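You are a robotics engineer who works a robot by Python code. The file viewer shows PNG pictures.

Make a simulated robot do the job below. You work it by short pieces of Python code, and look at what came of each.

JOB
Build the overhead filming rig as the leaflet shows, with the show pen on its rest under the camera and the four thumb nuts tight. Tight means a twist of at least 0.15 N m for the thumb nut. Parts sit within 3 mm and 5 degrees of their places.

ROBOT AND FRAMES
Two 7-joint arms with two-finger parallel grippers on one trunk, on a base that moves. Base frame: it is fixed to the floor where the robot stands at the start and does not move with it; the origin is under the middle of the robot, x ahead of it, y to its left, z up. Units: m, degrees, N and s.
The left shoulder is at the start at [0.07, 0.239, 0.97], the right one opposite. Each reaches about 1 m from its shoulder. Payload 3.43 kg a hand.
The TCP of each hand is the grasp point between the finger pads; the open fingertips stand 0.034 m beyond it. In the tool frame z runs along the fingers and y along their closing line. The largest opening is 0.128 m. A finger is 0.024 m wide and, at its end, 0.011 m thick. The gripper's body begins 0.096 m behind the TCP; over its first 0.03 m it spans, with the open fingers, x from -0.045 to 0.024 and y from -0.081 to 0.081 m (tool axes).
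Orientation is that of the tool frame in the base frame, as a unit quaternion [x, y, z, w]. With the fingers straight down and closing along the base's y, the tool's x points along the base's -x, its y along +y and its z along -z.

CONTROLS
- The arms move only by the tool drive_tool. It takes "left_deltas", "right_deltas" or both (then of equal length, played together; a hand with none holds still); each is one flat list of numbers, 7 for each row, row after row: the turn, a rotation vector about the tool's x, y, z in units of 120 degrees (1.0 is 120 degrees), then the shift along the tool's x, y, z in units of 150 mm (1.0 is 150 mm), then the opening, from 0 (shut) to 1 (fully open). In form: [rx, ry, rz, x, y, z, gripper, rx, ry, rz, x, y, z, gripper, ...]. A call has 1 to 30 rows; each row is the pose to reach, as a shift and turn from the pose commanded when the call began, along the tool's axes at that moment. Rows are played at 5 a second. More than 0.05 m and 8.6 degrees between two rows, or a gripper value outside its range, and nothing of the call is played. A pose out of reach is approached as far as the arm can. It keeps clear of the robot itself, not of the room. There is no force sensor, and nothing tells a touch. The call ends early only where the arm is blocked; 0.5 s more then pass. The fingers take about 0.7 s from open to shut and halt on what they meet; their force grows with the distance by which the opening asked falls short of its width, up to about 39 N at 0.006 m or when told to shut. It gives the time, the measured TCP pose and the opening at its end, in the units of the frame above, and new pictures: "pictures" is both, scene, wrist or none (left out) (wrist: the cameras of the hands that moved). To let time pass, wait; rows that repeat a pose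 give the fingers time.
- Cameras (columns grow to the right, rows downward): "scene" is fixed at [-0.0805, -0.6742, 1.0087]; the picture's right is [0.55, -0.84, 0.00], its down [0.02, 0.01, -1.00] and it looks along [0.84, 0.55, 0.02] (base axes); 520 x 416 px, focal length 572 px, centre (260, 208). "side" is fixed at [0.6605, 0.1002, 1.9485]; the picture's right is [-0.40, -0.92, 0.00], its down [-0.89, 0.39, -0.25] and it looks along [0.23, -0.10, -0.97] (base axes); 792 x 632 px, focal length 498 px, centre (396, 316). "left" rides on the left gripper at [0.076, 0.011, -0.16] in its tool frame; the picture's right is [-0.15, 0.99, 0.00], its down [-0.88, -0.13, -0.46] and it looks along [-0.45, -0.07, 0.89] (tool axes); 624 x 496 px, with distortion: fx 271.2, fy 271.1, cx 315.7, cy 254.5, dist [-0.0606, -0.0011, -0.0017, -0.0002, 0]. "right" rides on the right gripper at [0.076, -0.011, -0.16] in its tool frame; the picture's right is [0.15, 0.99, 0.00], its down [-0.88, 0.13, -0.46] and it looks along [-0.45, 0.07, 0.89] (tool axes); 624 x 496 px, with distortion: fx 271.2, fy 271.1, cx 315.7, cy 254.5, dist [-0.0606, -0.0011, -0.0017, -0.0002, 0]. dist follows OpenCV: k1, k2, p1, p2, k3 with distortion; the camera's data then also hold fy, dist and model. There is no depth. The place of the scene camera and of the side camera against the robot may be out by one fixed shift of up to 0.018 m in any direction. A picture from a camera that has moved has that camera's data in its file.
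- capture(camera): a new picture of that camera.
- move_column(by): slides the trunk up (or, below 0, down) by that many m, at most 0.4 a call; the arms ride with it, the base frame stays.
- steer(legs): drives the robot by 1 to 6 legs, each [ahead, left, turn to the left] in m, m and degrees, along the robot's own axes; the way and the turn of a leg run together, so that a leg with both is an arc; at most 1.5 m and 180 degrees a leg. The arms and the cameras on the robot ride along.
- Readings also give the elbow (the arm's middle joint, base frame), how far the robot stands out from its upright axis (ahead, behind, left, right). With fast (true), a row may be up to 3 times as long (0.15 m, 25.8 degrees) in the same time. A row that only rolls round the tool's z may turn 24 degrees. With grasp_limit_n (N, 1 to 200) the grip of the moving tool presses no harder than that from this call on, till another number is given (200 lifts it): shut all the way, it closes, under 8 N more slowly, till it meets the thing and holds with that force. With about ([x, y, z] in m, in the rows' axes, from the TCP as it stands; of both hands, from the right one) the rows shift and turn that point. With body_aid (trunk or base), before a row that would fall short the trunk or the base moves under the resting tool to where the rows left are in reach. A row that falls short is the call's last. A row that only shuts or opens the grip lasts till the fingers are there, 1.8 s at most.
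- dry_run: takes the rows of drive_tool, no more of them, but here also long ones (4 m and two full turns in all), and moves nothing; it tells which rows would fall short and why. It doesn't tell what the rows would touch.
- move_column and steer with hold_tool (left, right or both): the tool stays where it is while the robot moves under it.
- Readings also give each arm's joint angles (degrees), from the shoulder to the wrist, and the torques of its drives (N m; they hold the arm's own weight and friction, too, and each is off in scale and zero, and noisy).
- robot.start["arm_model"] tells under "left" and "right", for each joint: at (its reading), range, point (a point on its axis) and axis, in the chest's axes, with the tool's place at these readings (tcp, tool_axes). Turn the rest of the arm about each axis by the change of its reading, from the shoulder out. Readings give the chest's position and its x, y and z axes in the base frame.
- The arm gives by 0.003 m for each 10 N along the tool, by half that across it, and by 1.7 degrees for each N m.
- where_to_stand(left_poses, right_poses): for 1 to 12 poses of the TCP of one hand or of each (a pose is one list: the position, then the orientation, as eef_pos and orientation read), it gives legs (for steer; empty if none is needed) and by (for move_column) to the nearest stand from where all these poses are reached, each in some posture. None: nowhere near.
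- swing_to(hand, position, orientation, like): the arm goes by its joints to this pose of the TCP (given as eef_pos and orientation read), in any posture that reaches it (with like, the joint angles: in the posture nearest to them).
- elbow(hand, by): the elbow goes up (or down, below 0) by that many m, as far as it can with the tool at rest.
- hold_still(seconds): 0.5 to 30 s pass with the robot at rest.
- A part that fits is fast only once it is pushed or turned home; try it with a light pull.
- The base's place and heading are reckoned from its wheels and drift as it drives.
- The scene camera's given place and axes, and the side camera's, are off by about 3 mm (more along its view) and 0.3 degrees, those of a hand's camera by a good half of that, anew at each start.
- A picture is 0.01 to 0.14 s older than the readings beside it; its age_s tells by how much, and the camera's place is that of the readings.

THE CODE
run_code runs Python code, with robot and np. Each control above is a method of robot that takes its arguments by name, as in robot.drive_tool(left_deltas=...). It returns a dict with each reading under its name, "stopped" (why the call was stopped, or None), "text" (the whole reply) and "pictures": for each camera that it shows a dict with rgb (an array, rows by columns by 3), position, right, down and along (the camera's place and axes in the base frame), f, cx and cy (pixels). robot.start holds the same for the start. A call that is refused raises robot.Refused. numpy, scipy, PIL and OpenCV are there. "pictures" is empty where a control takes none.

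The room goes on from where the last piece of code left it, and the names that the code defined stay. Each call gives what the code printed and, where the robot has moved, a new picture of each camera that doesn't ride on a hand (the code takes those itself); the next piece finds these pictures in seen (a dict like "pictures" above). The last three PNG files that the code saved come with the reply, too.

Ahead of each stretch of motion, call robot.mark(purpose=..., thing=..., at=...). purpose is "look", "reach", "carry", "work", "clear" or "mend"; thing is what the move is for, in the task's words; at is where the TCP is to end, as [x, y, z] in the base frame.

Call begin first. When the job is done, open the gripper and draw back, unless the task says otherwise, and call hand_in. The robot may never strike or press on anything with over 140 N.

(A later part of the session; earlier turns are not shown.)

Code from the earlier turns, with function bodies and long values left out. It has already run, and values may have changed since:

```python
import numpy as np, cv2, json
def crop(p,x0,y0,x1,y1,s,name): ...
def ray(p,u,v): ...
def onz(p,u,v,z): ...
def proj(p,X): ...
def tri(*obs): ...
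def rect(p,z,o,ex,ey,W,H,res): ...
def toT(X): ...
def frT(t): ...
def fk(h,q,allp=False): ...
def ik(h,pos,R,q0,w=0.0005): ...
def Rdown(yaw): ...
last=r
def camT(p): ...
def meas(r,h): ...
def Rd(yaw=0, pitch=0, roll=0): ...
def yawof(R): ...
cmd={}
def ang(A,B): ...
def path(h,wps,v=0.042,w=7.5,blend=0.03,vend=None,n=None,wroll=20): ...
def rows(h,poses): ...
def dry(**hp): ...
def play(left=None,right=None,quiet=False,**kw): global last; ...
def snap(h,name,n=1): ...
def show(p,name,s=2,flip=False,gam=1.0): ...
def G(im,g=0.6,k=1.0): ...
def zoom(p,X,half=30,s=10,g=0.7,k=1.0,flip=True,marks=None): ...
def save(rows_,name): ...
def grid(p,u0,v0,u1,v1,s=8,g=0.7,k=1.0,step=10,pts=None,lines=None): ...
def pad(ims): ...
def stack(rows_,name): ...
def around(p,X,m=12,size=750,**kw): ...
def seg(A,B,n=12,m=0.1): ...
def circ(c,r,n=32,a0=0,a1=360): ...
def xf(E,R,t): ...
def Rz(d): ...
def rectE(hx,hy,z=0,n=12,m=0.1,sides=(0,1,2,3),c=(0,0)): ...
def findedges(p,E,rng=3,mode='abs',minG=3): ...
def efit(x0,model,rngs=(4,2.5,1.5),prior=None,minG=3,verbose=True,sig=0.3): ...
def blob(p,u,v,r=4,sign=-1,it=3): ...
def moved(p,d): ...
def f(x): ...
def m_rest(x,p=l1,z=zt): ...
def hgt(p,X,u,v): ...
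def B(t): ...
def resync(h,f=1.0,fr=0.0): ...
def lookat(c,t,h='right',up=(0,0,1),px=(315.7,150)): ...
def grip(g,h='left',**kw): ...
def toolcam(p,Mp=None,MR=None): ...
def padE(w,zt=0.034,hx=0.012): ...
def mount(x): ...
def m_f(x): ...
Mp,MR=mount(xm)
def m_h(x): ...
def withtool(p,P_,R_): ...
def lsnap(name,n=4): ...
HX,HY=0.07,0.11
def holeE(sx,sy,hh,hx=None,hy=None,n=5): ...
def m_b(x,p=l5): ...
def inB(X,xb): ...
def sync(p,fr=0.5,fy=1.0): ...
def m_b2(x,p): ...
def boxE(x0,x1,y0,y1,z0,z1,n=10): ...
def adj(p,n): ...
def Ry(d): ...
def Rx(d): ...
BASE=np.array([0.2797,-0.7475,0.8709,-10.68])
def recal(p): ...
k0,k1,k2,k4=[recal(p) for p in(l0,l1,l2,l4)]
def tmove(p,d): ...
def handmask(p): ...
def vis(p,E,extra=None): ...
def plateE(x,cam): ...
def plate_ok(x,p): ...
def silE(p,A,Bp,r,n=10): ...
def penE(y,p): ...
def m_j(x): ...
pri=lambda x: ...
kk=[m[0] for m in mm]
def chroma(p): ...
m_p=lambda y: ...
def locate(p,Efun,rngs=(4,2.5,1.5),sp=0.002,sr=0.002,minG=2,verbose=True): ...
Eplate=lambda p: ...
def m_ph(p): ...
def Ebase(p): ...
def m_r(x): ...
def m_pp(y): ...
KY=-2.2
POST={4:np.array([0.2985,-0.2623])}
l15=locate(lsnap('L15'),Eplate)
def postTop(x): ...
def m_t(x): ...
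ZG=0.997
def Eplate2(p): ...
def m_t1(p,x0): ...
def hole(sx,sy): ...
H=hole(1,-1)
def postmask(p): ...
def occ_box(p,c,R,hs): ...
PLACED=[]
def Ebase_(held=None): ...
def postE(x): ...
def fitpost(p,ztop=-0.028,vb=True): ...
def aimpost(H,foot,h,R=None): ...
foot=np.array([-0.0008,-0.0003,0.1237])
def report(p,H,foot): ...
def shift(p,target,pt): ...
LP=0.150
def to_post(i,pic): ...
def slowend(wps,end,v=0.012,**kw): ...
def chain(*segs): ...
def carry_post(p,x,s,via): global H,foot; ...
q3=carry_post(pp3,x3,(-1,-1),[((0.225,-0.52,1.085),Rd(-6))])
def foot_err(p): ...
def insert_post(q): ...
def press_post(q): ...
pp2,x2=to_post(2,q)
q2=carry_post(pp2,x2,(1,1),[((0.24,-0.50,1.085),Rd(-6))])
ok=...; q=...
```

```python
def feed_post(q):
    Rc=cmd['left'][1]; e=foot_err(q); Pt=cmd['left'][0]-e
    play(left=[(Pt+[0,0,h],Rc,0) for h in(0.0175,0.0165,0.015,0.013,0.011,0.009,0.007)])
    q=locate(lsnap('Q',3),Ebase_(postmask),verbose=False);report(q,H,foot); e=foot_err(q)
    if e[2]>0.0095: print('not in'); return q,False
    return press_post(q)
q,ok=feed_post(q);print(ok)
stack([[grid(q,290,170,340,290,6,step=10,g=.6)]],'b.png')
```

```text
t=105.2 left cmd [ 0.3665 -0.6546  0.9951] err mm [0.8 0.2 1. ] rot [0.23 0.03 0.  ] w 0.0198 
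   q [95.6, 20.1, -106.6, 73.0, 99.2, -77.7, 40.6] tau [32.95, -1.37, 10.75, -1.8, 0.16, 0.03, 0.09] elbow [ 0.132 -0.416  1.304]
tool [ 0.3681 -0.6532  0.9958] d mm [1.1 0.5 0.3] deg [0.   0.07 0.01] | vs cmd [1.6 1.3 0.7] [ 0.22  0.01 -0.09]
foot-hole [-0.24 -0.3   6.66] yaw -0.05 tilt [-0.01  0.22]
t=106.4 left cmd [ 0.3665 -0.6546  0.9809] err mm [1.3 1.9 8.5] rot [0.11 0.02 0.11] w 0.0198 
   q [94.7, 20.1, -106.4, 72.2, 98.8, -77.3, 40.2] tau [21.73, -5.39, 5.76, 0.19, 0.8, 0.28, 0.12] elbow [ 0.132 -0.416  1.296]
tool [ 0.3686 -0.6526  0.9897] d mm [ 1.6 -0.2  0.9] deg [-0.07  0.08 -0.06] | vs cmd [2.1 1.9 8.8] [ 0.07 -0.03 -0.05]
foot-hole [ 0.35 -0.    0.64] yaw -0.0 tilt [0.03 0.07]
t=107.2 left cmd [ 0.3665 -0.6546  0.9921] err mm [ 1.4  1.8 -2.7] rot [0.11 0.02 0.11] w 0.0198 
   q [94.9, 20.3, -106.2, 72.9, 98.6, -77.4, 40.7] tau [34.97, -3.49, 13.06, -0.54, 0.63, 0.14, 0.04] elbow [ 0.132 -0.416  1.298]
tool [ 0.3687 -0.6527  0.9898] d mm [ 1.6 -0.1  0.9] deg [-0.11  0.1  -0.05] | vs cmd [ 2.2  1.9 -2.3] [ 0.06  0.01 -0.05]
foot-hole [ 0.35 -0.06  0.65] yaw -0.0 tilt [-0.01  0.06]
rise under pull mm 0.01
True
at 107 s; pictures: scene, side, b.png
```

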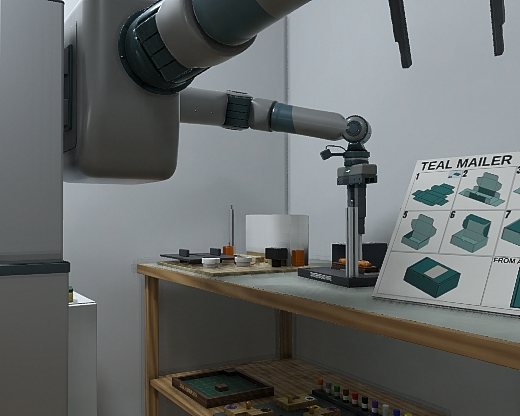

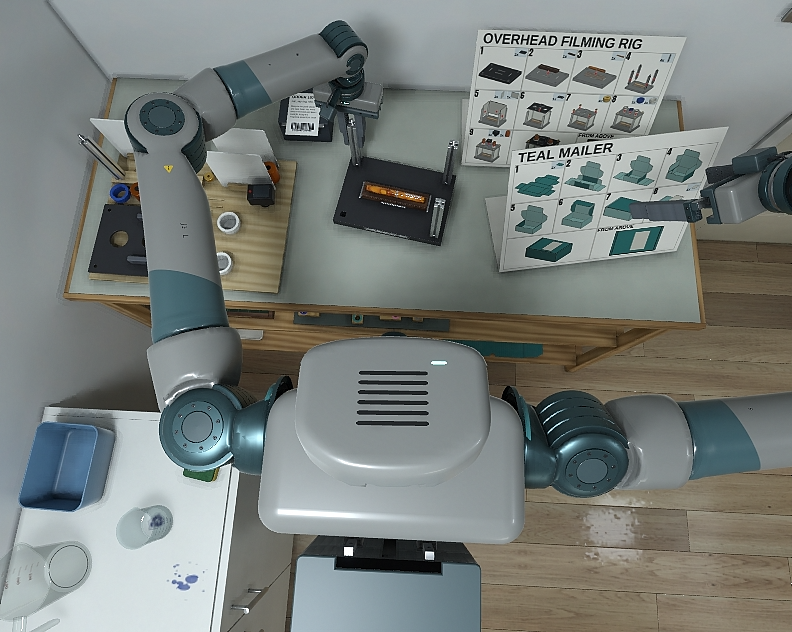

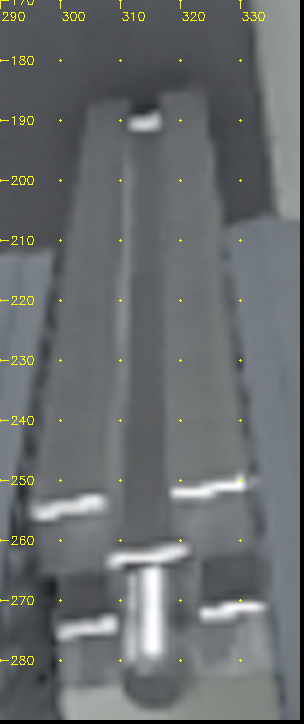

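```python
PLACED.append((1,1))
print('wall foot',onz(k0,424,38,0.0),onz(k0,424,80,0.0),'bench edge',onz(pp2,454,100,0.85))
dry(left=path('left',[(np.r_[POST[1],1.11],Rd(KY),0.28),(np.r_[POST[1],ZG],Rd(KY),0.28)]))
pp1,x1=to_post(1,q)
```

```text
wall foot [-0.2481  0.0635  0.    ] [-0.0617  0.0614  0.    ] bench edge [0.2378 0.0048 0.85  ]
every row is in reach
t=114.2 left cmd [ 0.3038 -0.0895  0.997 ] err mm [-1.7 -0.3 -0.7] rot [-0.16  0.2   0.27] w 0.0357 
   q [94.2, 57.1, -107.3, 46.0, 101.5, -81.7, -14.1] tau [25.99, -2.58, 8.08, -2.73, -0.27, 0.14, 0.18] elbow [-0.022 -0.188  1.276]
[58/58 med 0.13] 
 sd [0.0002 0.0002 0.0004 0.0015 0.0016 0.0008]
tool [ 0.3023 -0.0891  0.9959] d mm [0.4 0.3 0.3] deg [ 0.04 -0.   -0.13] | vs cmd [-1.5  0.3 -1.1] [-0.12  0.07  0.19]
[32/45 med 0.45] 
 sd [0.0003 0.0001 0.0004]
[ 0.3044 -0.0894  1.0256] in tool [-0.0021 -0.0003 -0.0297]
at 114 s; pictures: scene, side, a.png
```

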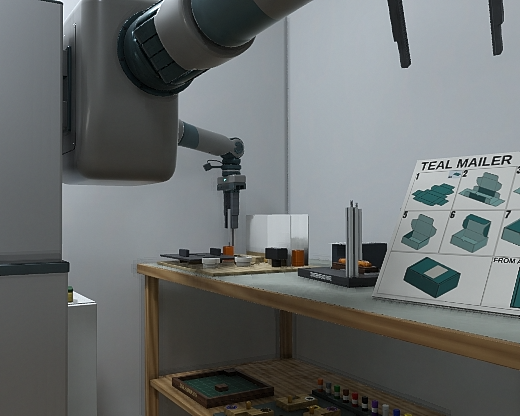

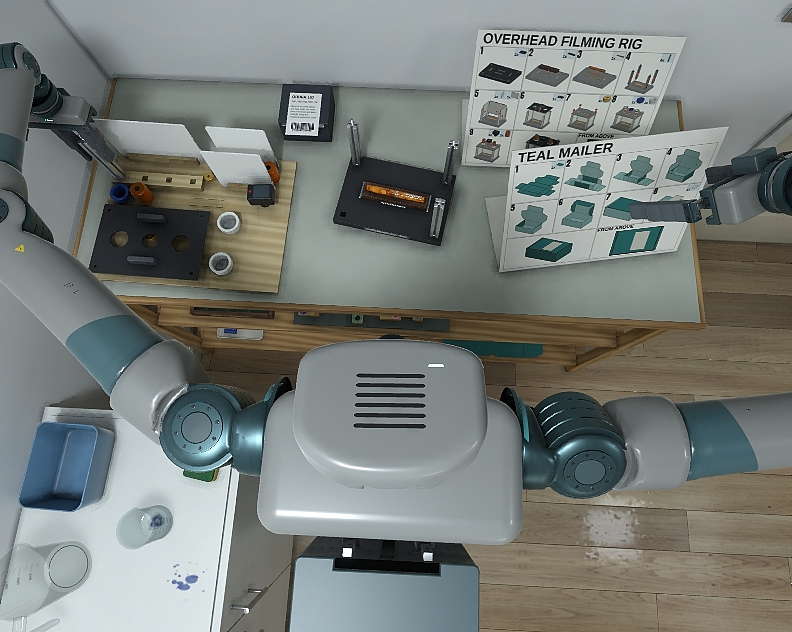

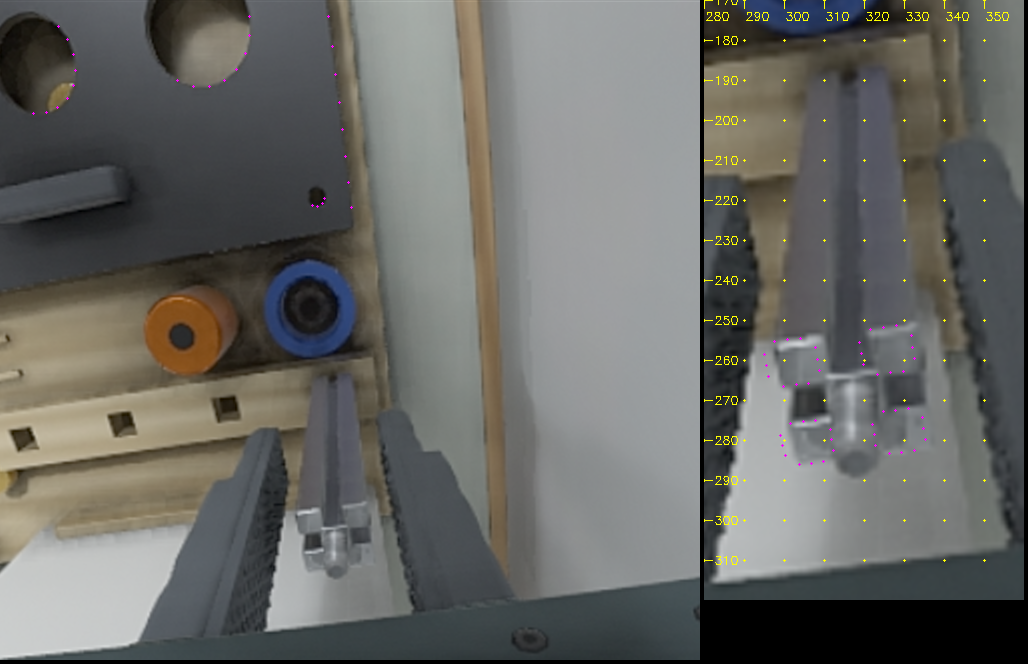

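```python
x1=efit([x1[0],x1[1]+0.0014,1.0258],m_t1(pp1,POST[1]),rngs=(1.5,1.2),prior=lambda x:[(x[2]-1.0262)/0.0005]);print(x1)
q1=carry_post(pp1,x1,(-1,1),[((0.235,-0.50,1.085),Rd(-7))])
if np.hypot(*foot_err(q1)[:2])<0.005:
    q,ok=insert_post(q1);print(ok)
    stack([[grid(q,290,170,340,290,6,step=10,g=.6)]],'b.png')
```

```text
[35/45 med 0.25] 
 sd [0.0002 0.0001 0.0004]
[ 0.3042 -0.088   1.026 ]
t=120.9 left cmd [ 0.2308 -0.6261  1.014 ] err mm [-1.4 -1.1  0.3] rot [0.11 0.02 0.05] w 0.0195 
   q [100.2, 33.2, -107.1, 106.5, 94.9, -76.6, 61.1] tau [28.61, -1.72, 12.23, -0.94, -0.18, 0.12, 0.16] elbow [ 0.092 -0.325  1.328]
[53/54 med 0.12] 
 sd [0.0003 0.0003 0.0005 0.0019 0.0018 0.0009]
tool [ 0.2301 -0.6273  1.0152] d mm [ 0.8 -0.7  1.3] deg [-0.01  0.02 -0.04] | vs cmd [-0.7 -1.2  1.1] [ 0.12 -0.14  0.11]
[28/28 med 0.11] [39/48 med 0.25] [28/28 med 0.36] 
 sd [0.0002 0.0001 0.0002 0.0001 0.0004 0.0001]
post foot [-2.3   0.19] top [ -2.45  -0.23 -28.96] hw 9.91
foot [-0.0021  0.0002  0.1201]
foot-hole [ 1.23 -0.87 24.13] yaw 0.11 tilt [0.14 0.12]
tool [ 0.2287 -0.6268  1.0095] d mm [0.5 0.1 0.7] deg [-0.01  0.01  0.04] | vs cmd [-1.1 -1.4  1.6] [ 0.12 -0.16  0.27]
foot-hole [-0.13 -0.31 18.44] yaw 0.16 tilt [0.16 0.12]
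t=123.7 left cmd [ 0.2299 -0.6251  0.9965] err mm [-1.1 -1.1  0.1] rot [0.11 0.02 0.15] w 0.0195 
   q [98.6, 33.1, -107.7, 106.4, 93.2, -75.6, 61.4] tau [28.57, -3.03, 11.52, -2.21, -0.16, 0.2, 0.09] elbow [ 0.092 -0.326  1.314]
tool [ 0.227  -0.6261  0.9971] d mm [-0.6 -0.   1.7] deg [ 0.02  0.07 -0.11] | vs cmd [-2.9 -1.   0.6] [ 0.15  0.03 -0.03]
foot-hole [-2.26  0.39  6.07] yaw -0.14 tilt [-0.03  0.15]
t=125.0 left cmd [ 0.2299 -0.6251  0.9829] err mm [-1.  -1.2  7.8] rot [ 0.13 -0.1   0.15] w 0.0195 
   q [97.9, 33.1, -107.7, 106.1, 92.6, -75.3, 61.3] tau [19.19, -4.49, 5.66, -0.41, -0.17, 0.54, 0.1] elbow [ 0.095 -0.326  1.314]
tool [ 0.2294 -0.6262  0.9919] d mm [ 0.7 -0.3  1.3] deg [ 0.01  0.03 -0.  ] | vs cmd [-0.6 -1.1  9. ] [ 0.08 -0.14  0.15]
foot-hole [0.45 0.22 0.92] yaw 0.04 tilt [0.14 0.08]
t=125.9 left cmd [ 0.2299 -0.6251  0.9943] err mm [-0.8 -1.1 -3.6] rot [0.   0.   0.15] w 0.0195 
   q [98.0, 33.3, -107.6, 106.6, 92.6, -75.5, 61.6] tau [33.2, -2.11, 15.43, -1.31, -0.28, 0.17, 0.23] elbow [ 0.092 -0.327  1.313]
tool [ 0.2295 -0.6262  0.9919] d mm [ 0.7 -0.3  1.2] deg [ 0.    0.02 -0.02] | vs cmd [-0.4 -1.1 -2.4] [ 0.05 -0.05  0.13]
foot-hole [0.41 0.19 0.83] yaw 0.02 tilt [0.05 0.05]
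rise under pull mm -0.08
True
at 126 s; pictures: scene, side, a.png, b.png
```

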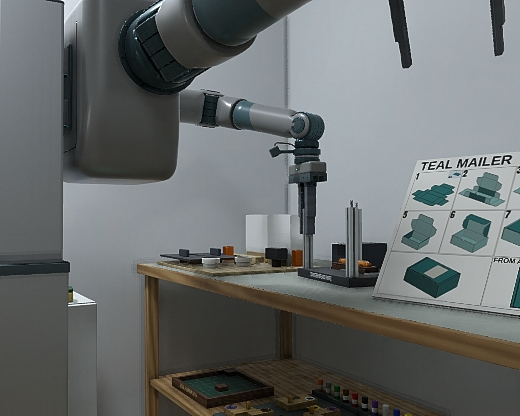

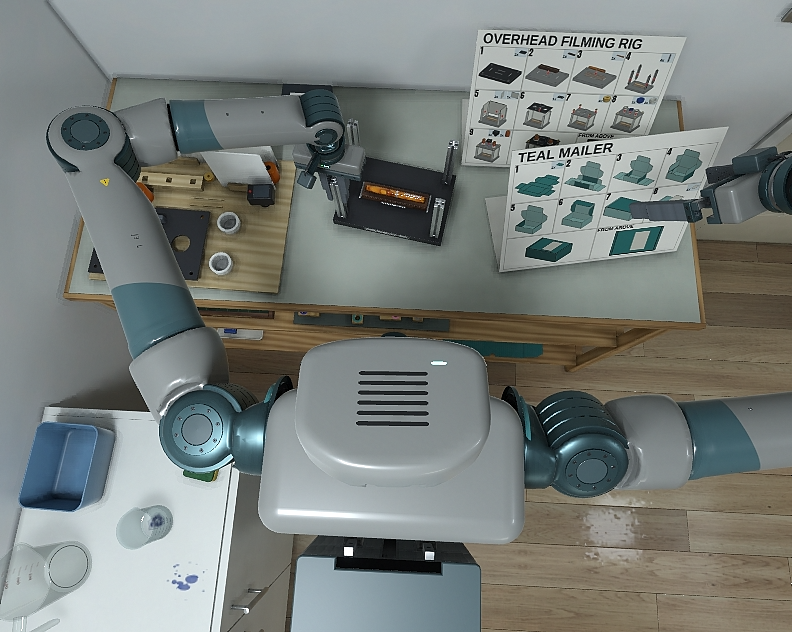

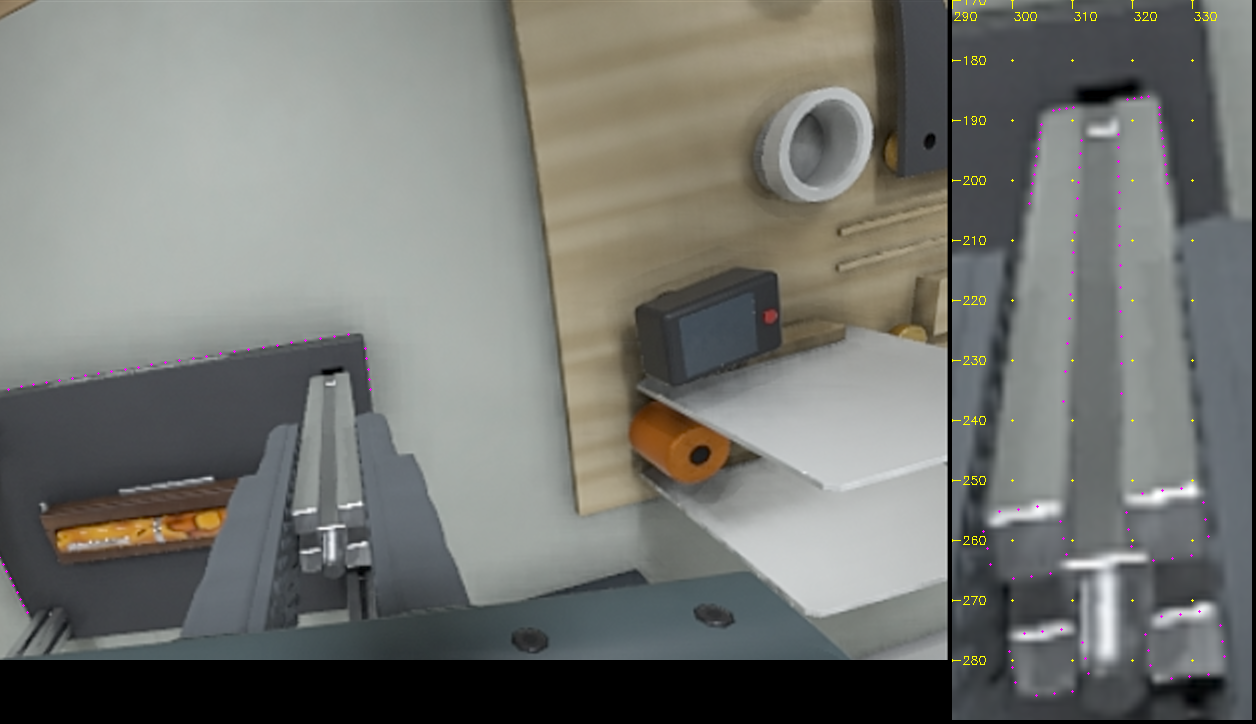

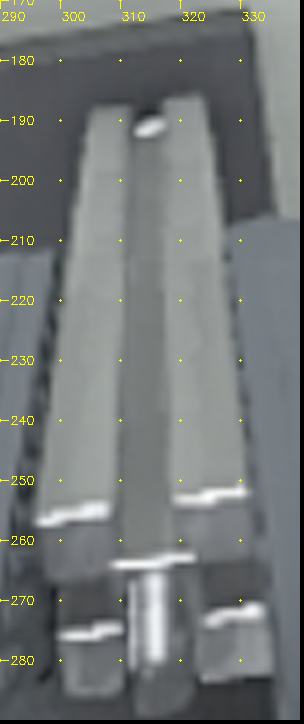

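```python
PLACED.append((-1,1)); qlast=q
stack([[grid(l15,60,160,320,320,6,g=1.0)],[grid(q1,455,150,624,320,5,g=1.0),grid(l15,480,190,530,260,10,g=1.0)]],'a.png')
stack([[grid(kk[4],355,190,570,310,7,g=1.0)],[grid(q2,465,0,624,135,6,g=1.0)]],'b.png')
```

```text
at 126 s; pictures: a.png, b.png
```

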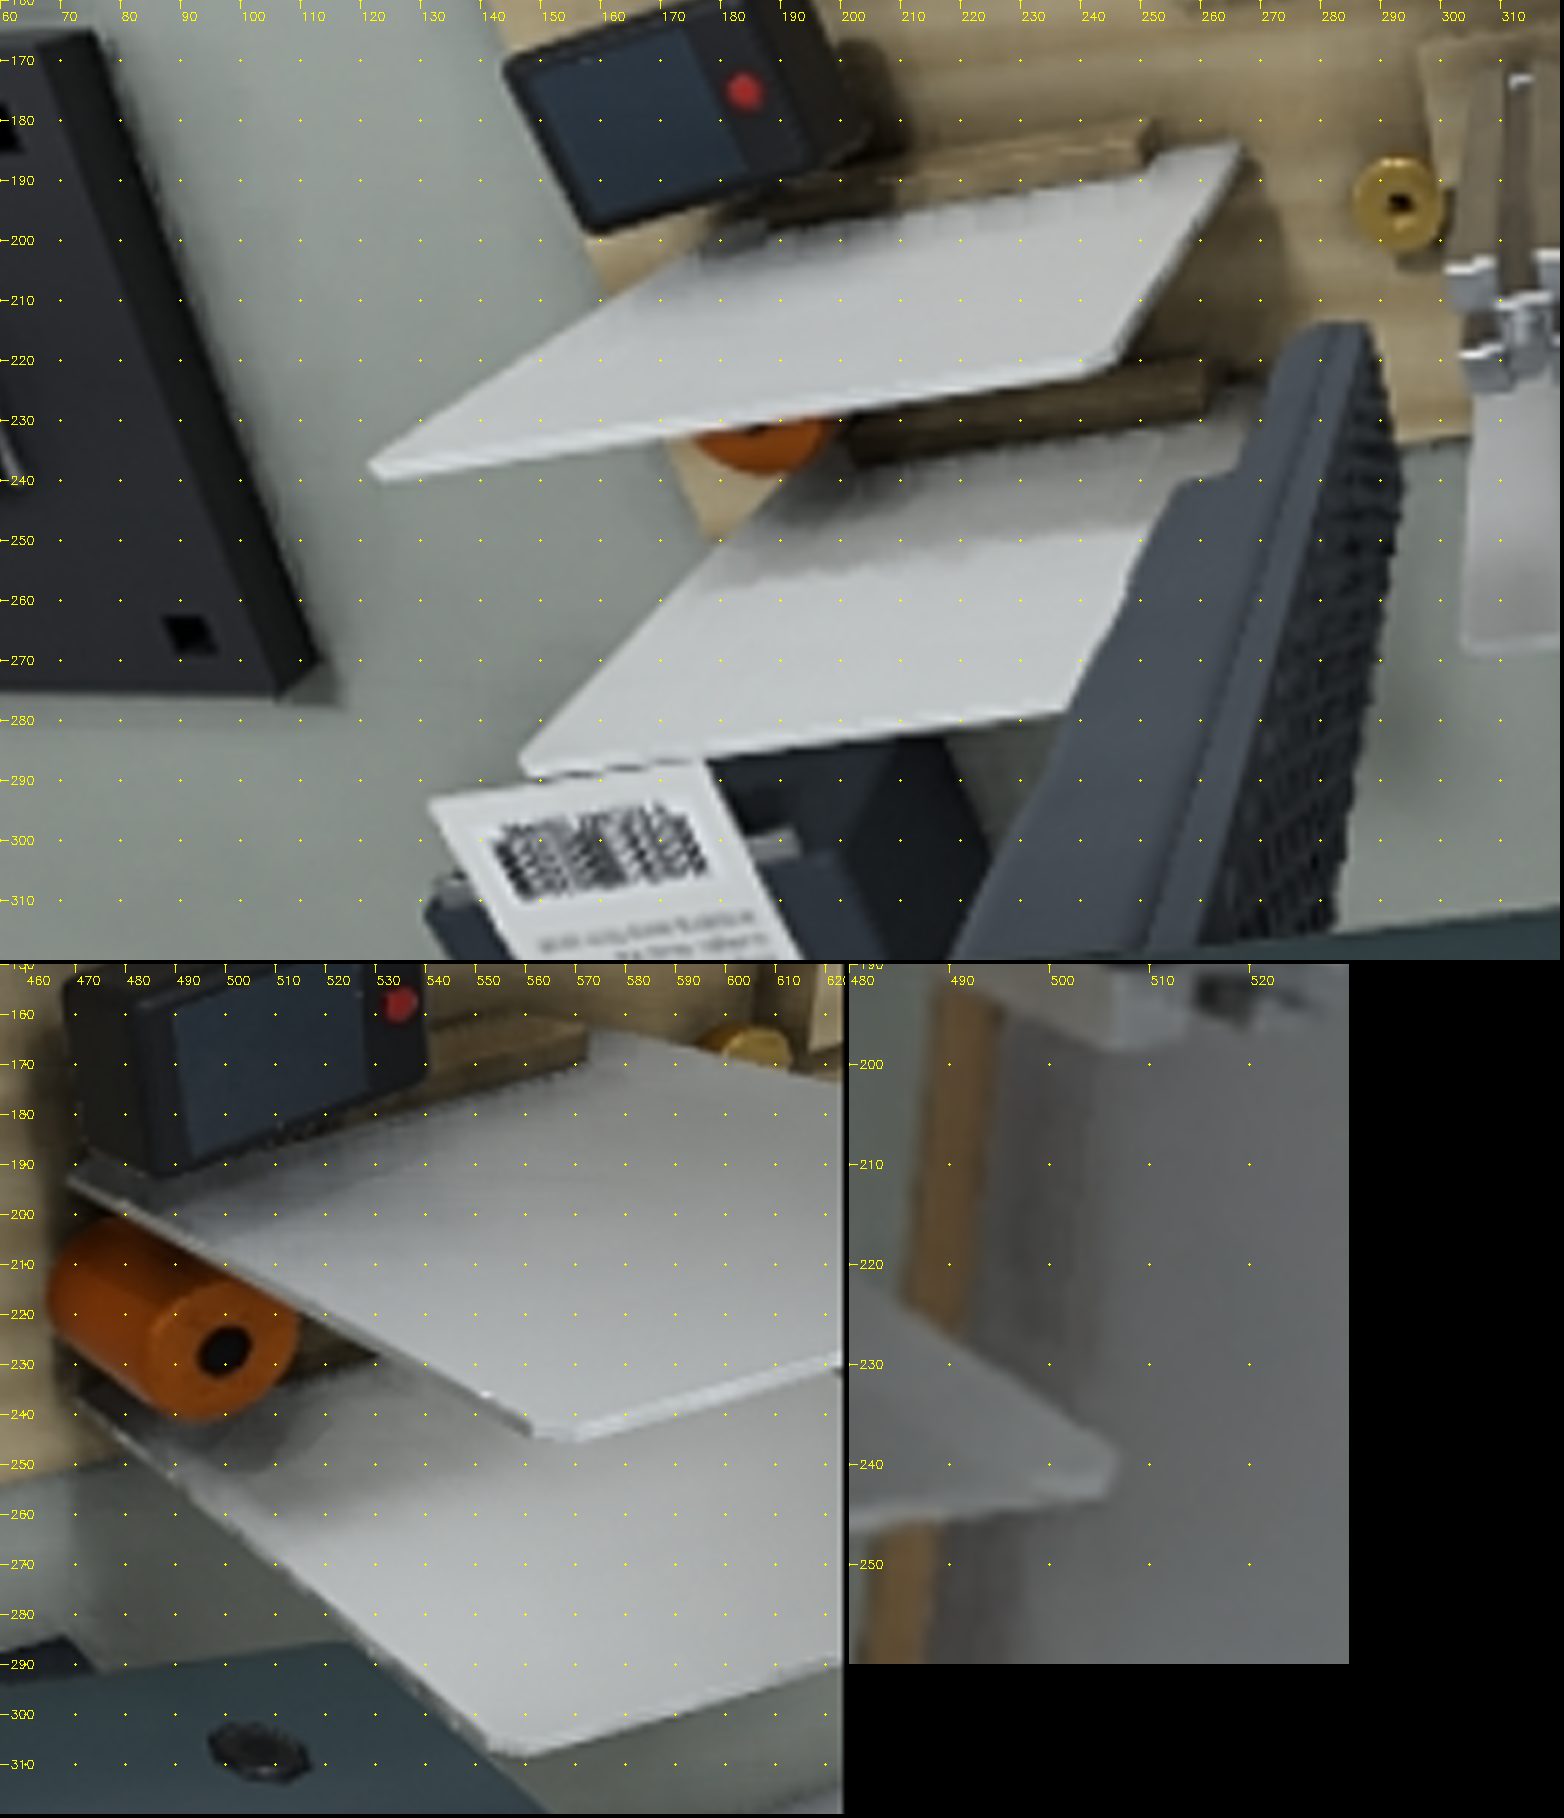

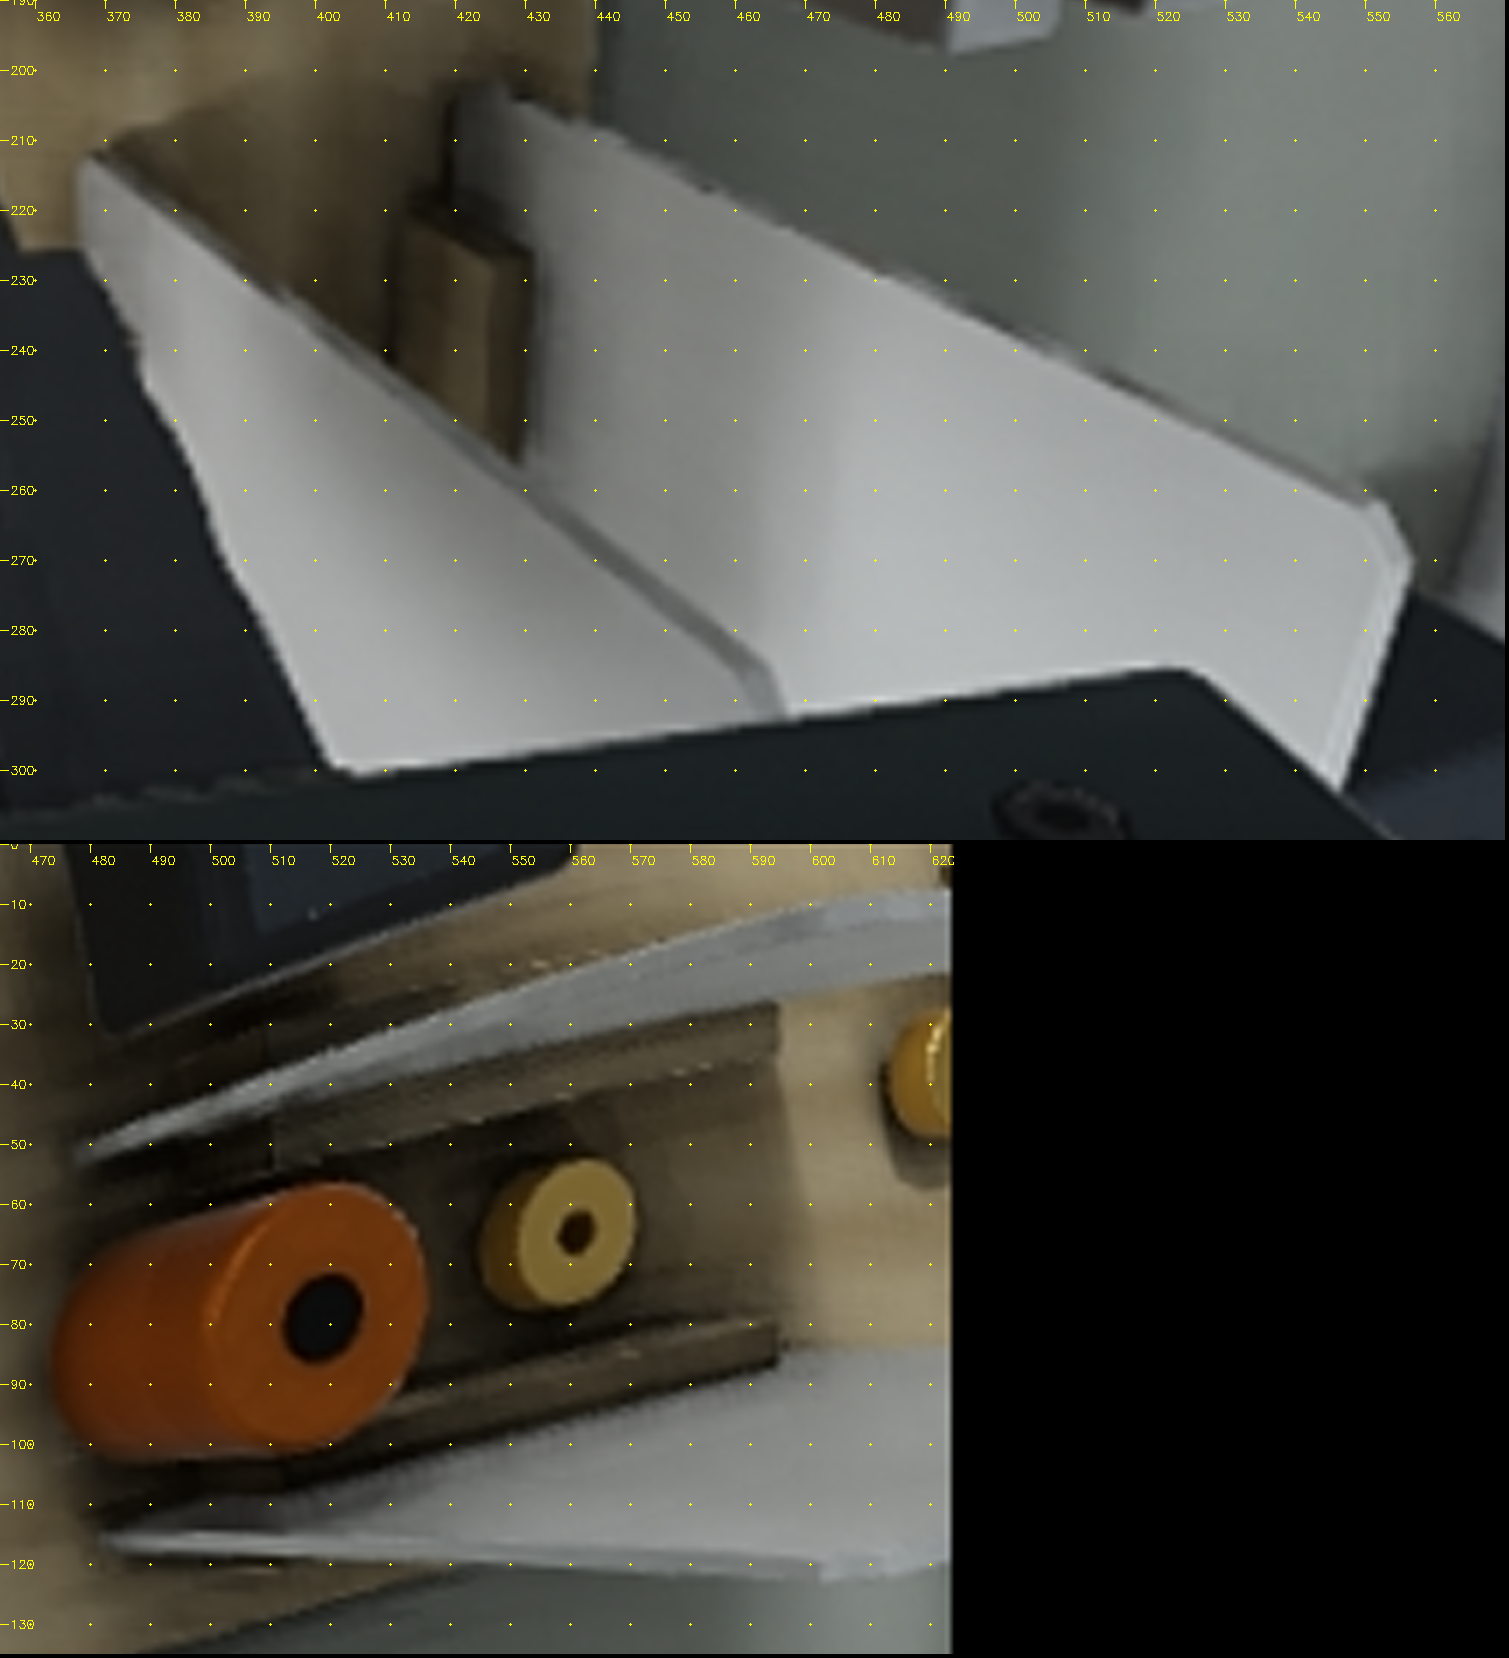

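```python
def boxsil(cam,c,R,hs,n=12,m=0.12,skip_bottom=True,crease=False,ref=None):
    """outline edges of a box as seen from cam; ref=(c,R,hs) fixes which edges are taken"""
    c0,R0_,h0=ref if ref is not None else (c,R,hs)
    v=R0_.T@(np.array(cam)-c0); E=[]
    for ax in range(3):
        i,j=[k for k in range(3) if k!=ax]
        for si in(-1,1):
            for sj in(-1,1):
                fi=si*v[i]>h0[i]; fj=sj*v[j]>h0[j]
                if (fi!=fj) or (crease and fi and fj):
                    if skip_bottom and ax!=2 and sj*(R0_[2,2])<0: continue
                    A=np.zeros(3);A[i]=si*hs[i];A[j]=sj*hs[j];Bp=A.copy();A[ax]=-hs[ax];Bp[ax]=hs[ax]
                    if hs[ax]>0.004: E.append(seg(A,Bp,n,m))
    return xf(np.vstack(E),R,np.array(c))
ZB=0.858
def pan(x): return np.array([x[0],x[1],(ZB+x[4])/2]),Rz(x[2]),np.array([x[5]/2,x[3],(x[4]-ZB)/2])
xs1=np.array([0.2955,-0.3925,-2.2,0.0645,1.006,0.003]);xs2=np.array([0.3545,-0.395,-2.2,0.0645,1.006,0.003]);xbk=np.array([0.3635,-0.18,-2.2,0.1045,1.006,0.003])
views={0:[l15,q1,kk[4],kk[0]],1:[l15,q1,kk[4],kk[0]],2:[l15,kk[0],pp1,pp2]}
PAN=[]
for k,x0 in enumerate((xs1,xs2,xbk)):
    ref=pan(x0); Es=[boxsil(p['position'],*ref) for p in views[k]]
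    oks=[vis(p,E)&(E[:,2]>0.92) for p,E in zip(views[k],Es)]
    mdl=lambda x:[(p,boxsil(p['position'],*pan(x),ref=ref)[o]) for p,o in zip(views[k],oks) if o.sum()>2]
    x=efit(x0,mdl,rngs=(2.5,1.5),prior=lambda x:[(x[5]-0.003)/0.0003]);print(x);PAN.append(x)
E=np.vstack([boxsil(l15['position'],*pan(x)) for x in PAN])
stack([[grid(l15,100,160,520,300,3,g=1.0,pts=E[:,:3],step=0)]],'a.png')
```

```text
[20/26 med 0.10] [9/11 med 0.07] [7/7 med 0.06] [17/17 med 0.19] 
 sd [0.0001 0.0002 0.1243 0.0002 0.0003 0.0002]
[ 0.296  -0.394  -2.3756  0.0651  1.0038  0.0033]
[15/15 med 0.11] [4/10 med 0.75] [8/8 med 0.05] [19/19 med 0.12] 
 sd [0.0003 0.0002 0.3044 0.0002 0.0005 0.0002]
[ 0.355  -0.396  -2.5395  0.0641  1.0076  0.0029]
[20/21 med 0.17] [6/7 med 0.10] [11/11 med 0.12] [5/5 med 0.09] 
 sd [0.0002 0.0001 0.0714 0.0001 0.0006 0.0003]
[ 0.3646 -0.1809 -2.1714  0.1054  1.0051  0.003 ]
at 126 s; pictures: a.png
```

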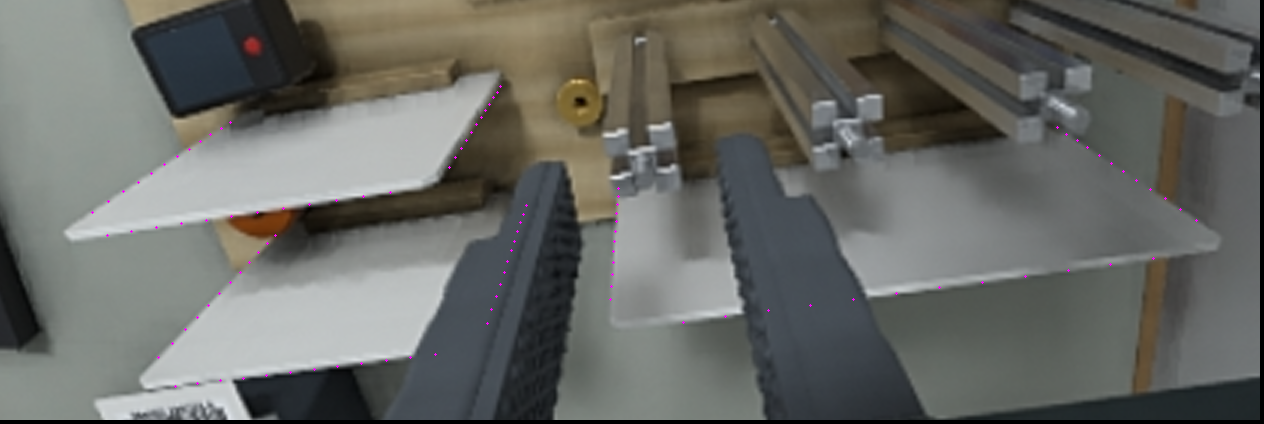

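```python
ZP=0.996
def release(pic,g,thing,dz=0.003):
    sync(pic,0.5,0.7); p0,Rc,_=cmd['left']; cmd['left'][0]=p0=p0+[0,0,dz]
    robot.mark(purpose="clear",thing=thing,at=B((p0[0],p0[1],p0[2]+0.1)))
    play(left=[(p0,Rc,g)],quiet=True); return p0,Rc
def to_panel(k,p0,Rc,g0,zup=1.10):
    x=PAN[k]; Rk=Rd(KY-90); c=x[:2]
    robot.mark(purpose="reach",thing="back panel" if k==2 else "side panel",at=B(np.r_[c,ZP]))
    pl=chain(([((p0[0],p0[1],zup+0.005),Rc,g0),(np.r_[c+[0,-0.02],zup],Rk,0.21),(np.r_[c,1.05],Rk,0.21)],dict(blend=0.022)),([(np.r_[c,ZP],Rk,0.20)],dict(v=0.02)))
    play(left=pl); p=locate(lsnap('PN%d'%k),Eplate); return p
p0,Rc=release(qlast,0.28,"post")
pn0=to_panel(0,p0,Rc,0.28)
E=boxsil(pn0['position'],*pan(PAN[0]),crease=True)
stack([[grid(pn0,60,0,560,330,3,step=0,pts=np.vstack([pn0['E'][:,:3]]))],[grid(pn0,280,90,350,200,6,g=1,pts=E[:,:3]),grid(pn0,280,200,350,320,5,g=1,pts=E[:,:3])]],'a.png')
```

```text
t=131.9 left cmd [ 0.296 -0.394  0.996] err mm [ 0.4  1.2 -0.6] rot [ 0.03  0.25 -0.26] w 0.0262 
   q [93.6, 51.9, -101.7, 89.6, 92.4, -81.3, -54.9] tau [26.94, -2.76, 12.29, -0.49, -0.23, 0.0, 0.13] elbow [ 0.007 -0.218  1.284]
[33/34 med 0.10] 
 sd [0.0003 0.0003 0.0007 0.0016 0.0016 0.0012]
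tool [ 0.2957 -0.3923  0.9942] d mm [-0.5  0.1 -0.5] deg [ 0.01 -0.03 -0.02] | vs cmd [-0.3  1.7 -1.8] [-0.04  0.36 -0.16]
at 132 s; pictures: scene, side, a.png
```

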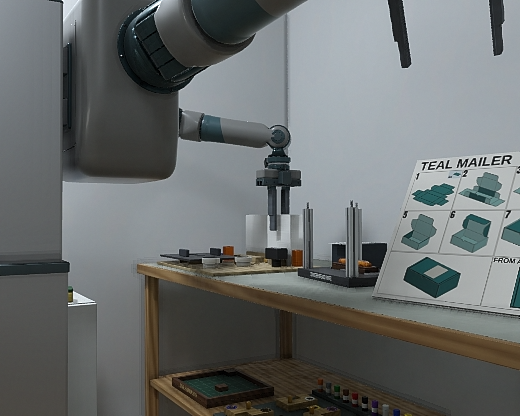

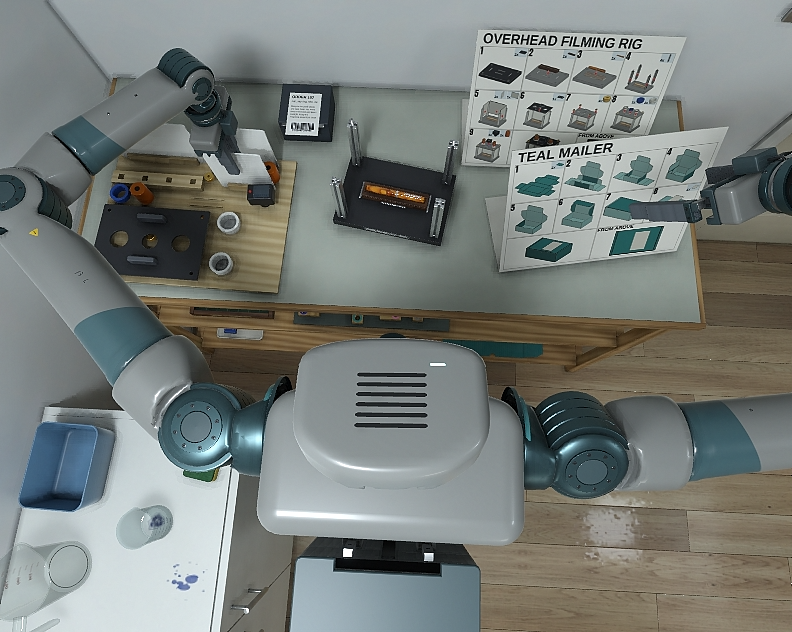

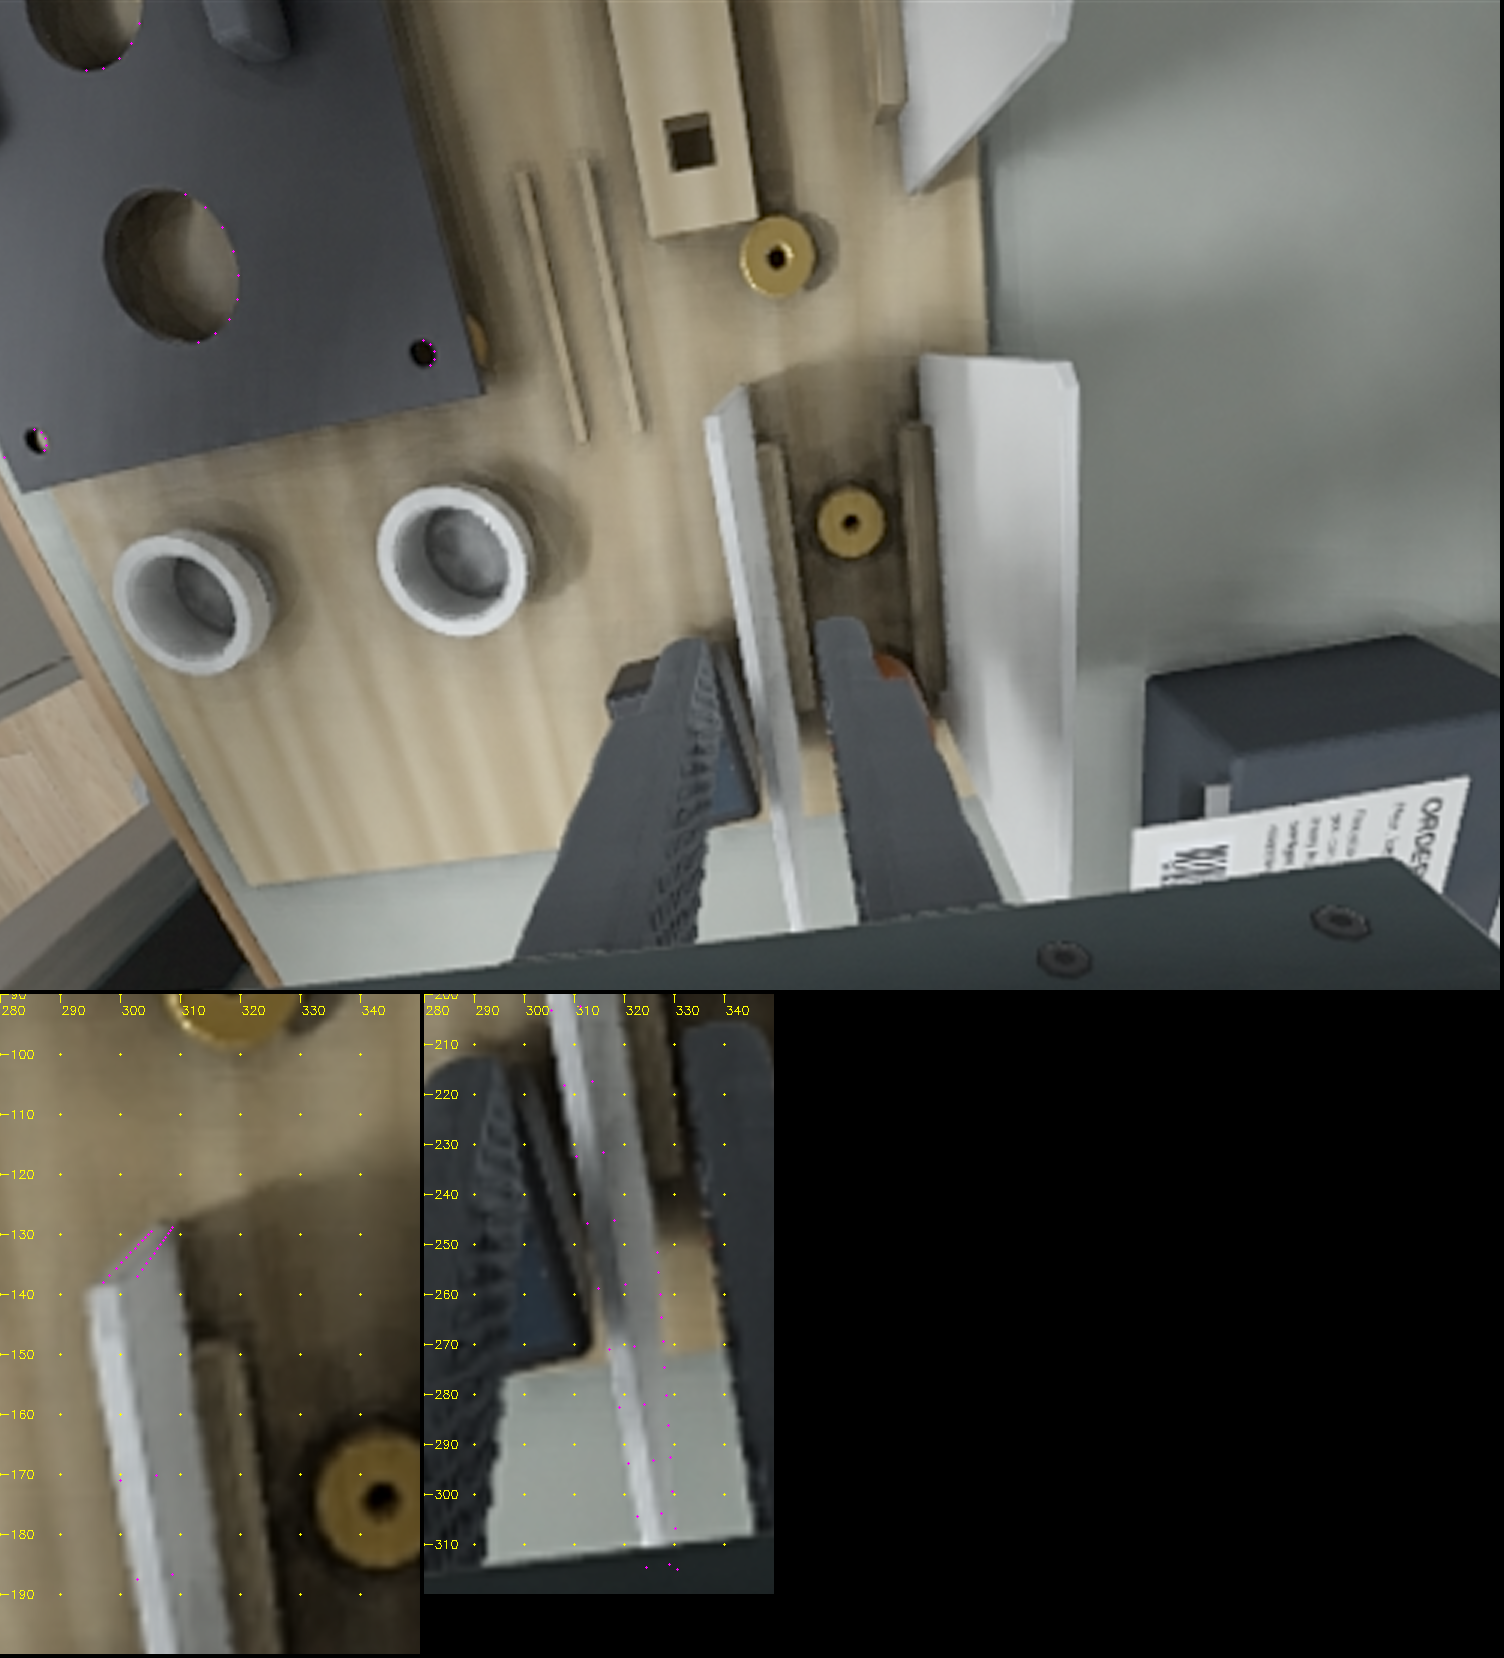

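```python
ZT=BASE[2]+LP
def panelmask(hw,zb):
    def f(p):
        P_,R_=p['tool']; return occ_box(p,P_+R_@[0,0,zb-0.0735],R_,np.array([hw+0.003,0.005,0.077]))
    return f
WALLS=[]
def wallbox(k):
    c={0:(0,-HY),1:(0,HY),2:(HX,0)}[k]; hs=(0.004,0.105,0.075) if k==2 else (0.065,0.004,0.075)
    return BASE[:3]+Rz(BASE[3])@[c[0],c[1],0.0735],Rz(BASE[3]),np.array(hs)
def Erig(held=None,tops=True):
    def f(p):
        def hm(p):
            m=held(p) if held else np.zeros((496,624),np.uint8)
            for k in WALLS: m=m|occ_box(p,*wallbox(k))
            return m
        E=Ebase_(hm)(p)
        if tops:
            T=np.vstack([postTop([*hole(*s)[:2],ZT,BASE[3]]) for s in PLACED])
            m=held(p) if held else np.zeros((496,624),np.uint8)
            for s in PLACED: m=m|occ_box(p,hole(*s)+[0,0,LP+0.009],Rz(BASE[3]),np.array([0.003,0.003,0.009]))
            E=np.vstack([E,T[vis(p,T,m)]])
        return E
    return f
def carry_panel(k,p,target,yaw,via):
    global zb
    sync(p,0.8,0.8); Rk=Rd(KY-90); p0=np.r_[PAN[k][:2],cmd['left'][0][2]]
    play(left=[(p0,Rk,cmd['left'][2]),(p0,Rk,0)],quiet=True); zb=p0[2]-ZB
    print('w',last['left_grip_width'],'zb',zb)
    robot.mark(purpose="carry",thing="back panel" if k==2 else "side panel",at=B(np.r_[target,BASE[2]+zb]))
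    Rt=Rd(yaw); zt=ZT+zb
    pl=chain(([(p0+[0,0,0.03],Rk,0)],dict(v=0.014)),(via+[(np.r_[target,zt+0.045],Rt),(np.r_[target,zt+0.03],Rt)],dict(blend=0.02)),([(np.r_[target,zt+0.009],Rt)],dict(v=0.009)))
    play(left=pl)
    q=locate(lsnap('Q'),Erig(panelmask(PAN[k][3],zb))); return q
tgt0=((hole(1,-1)+hole(-1,-1))/2)[:2]
Rk=Rd(KY-90)
qp=carry_panel(0,pn0,tgt0,BASE[3],[((0.294,-0.40,1.16),Rk,0),((0.285,-0.50,1.203),Rd(-68))])
E=boxsil(Mp,np.array([0,0,zb-0.0735]),np.diag([1,-1,-1.]),np.array([0.065,0.0015,0.0735]),crease=True,skip_bottom=False)
stack([[grid(qp,200,0,624,330,3,step=0,pts=qp['E'][:,:3])],[grid(toolcam(qp,Mp,MR),285,95,335,155,10,g=.8,pts=E[:,:3]),grid(toolcam(qp,Mp,MR),285,200,350,320,6,g=.8,pts=E[:,:3])]],'a.png')
```

```text
w 0.0021 zb 0.1362208745163117
t=138.5 left cmd [ 0.2593 -0.8556  1.1661] err mm [-0.8 -2.   1.3] rot [ 0.39 -0.29 -0.21] w 0.0021 
   q [113.0, 2.4, -102.9, 77.4, 114.6, -84.3, 60.6] tau [31.32, 4.02, 10.85, -4.7, -0.01, 0.09, 0.06] elbow [ 0.118 -0.546  1.428]
[181/183 med 0.20] 
 sd [0.0001 0.0002 0.0002 0.0008 0.0005 0.0004]
tool [ 0.2593 -0.8589  1.1667] d mm [ 0.8 -0.7 -0. ] deg [0.14 0.02 0.05] | vs cmd [-0.  -3.3  0.6] [ 0.39 -0.31 -0.09]
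at 139 s; pictures: scene, side, a.png
```

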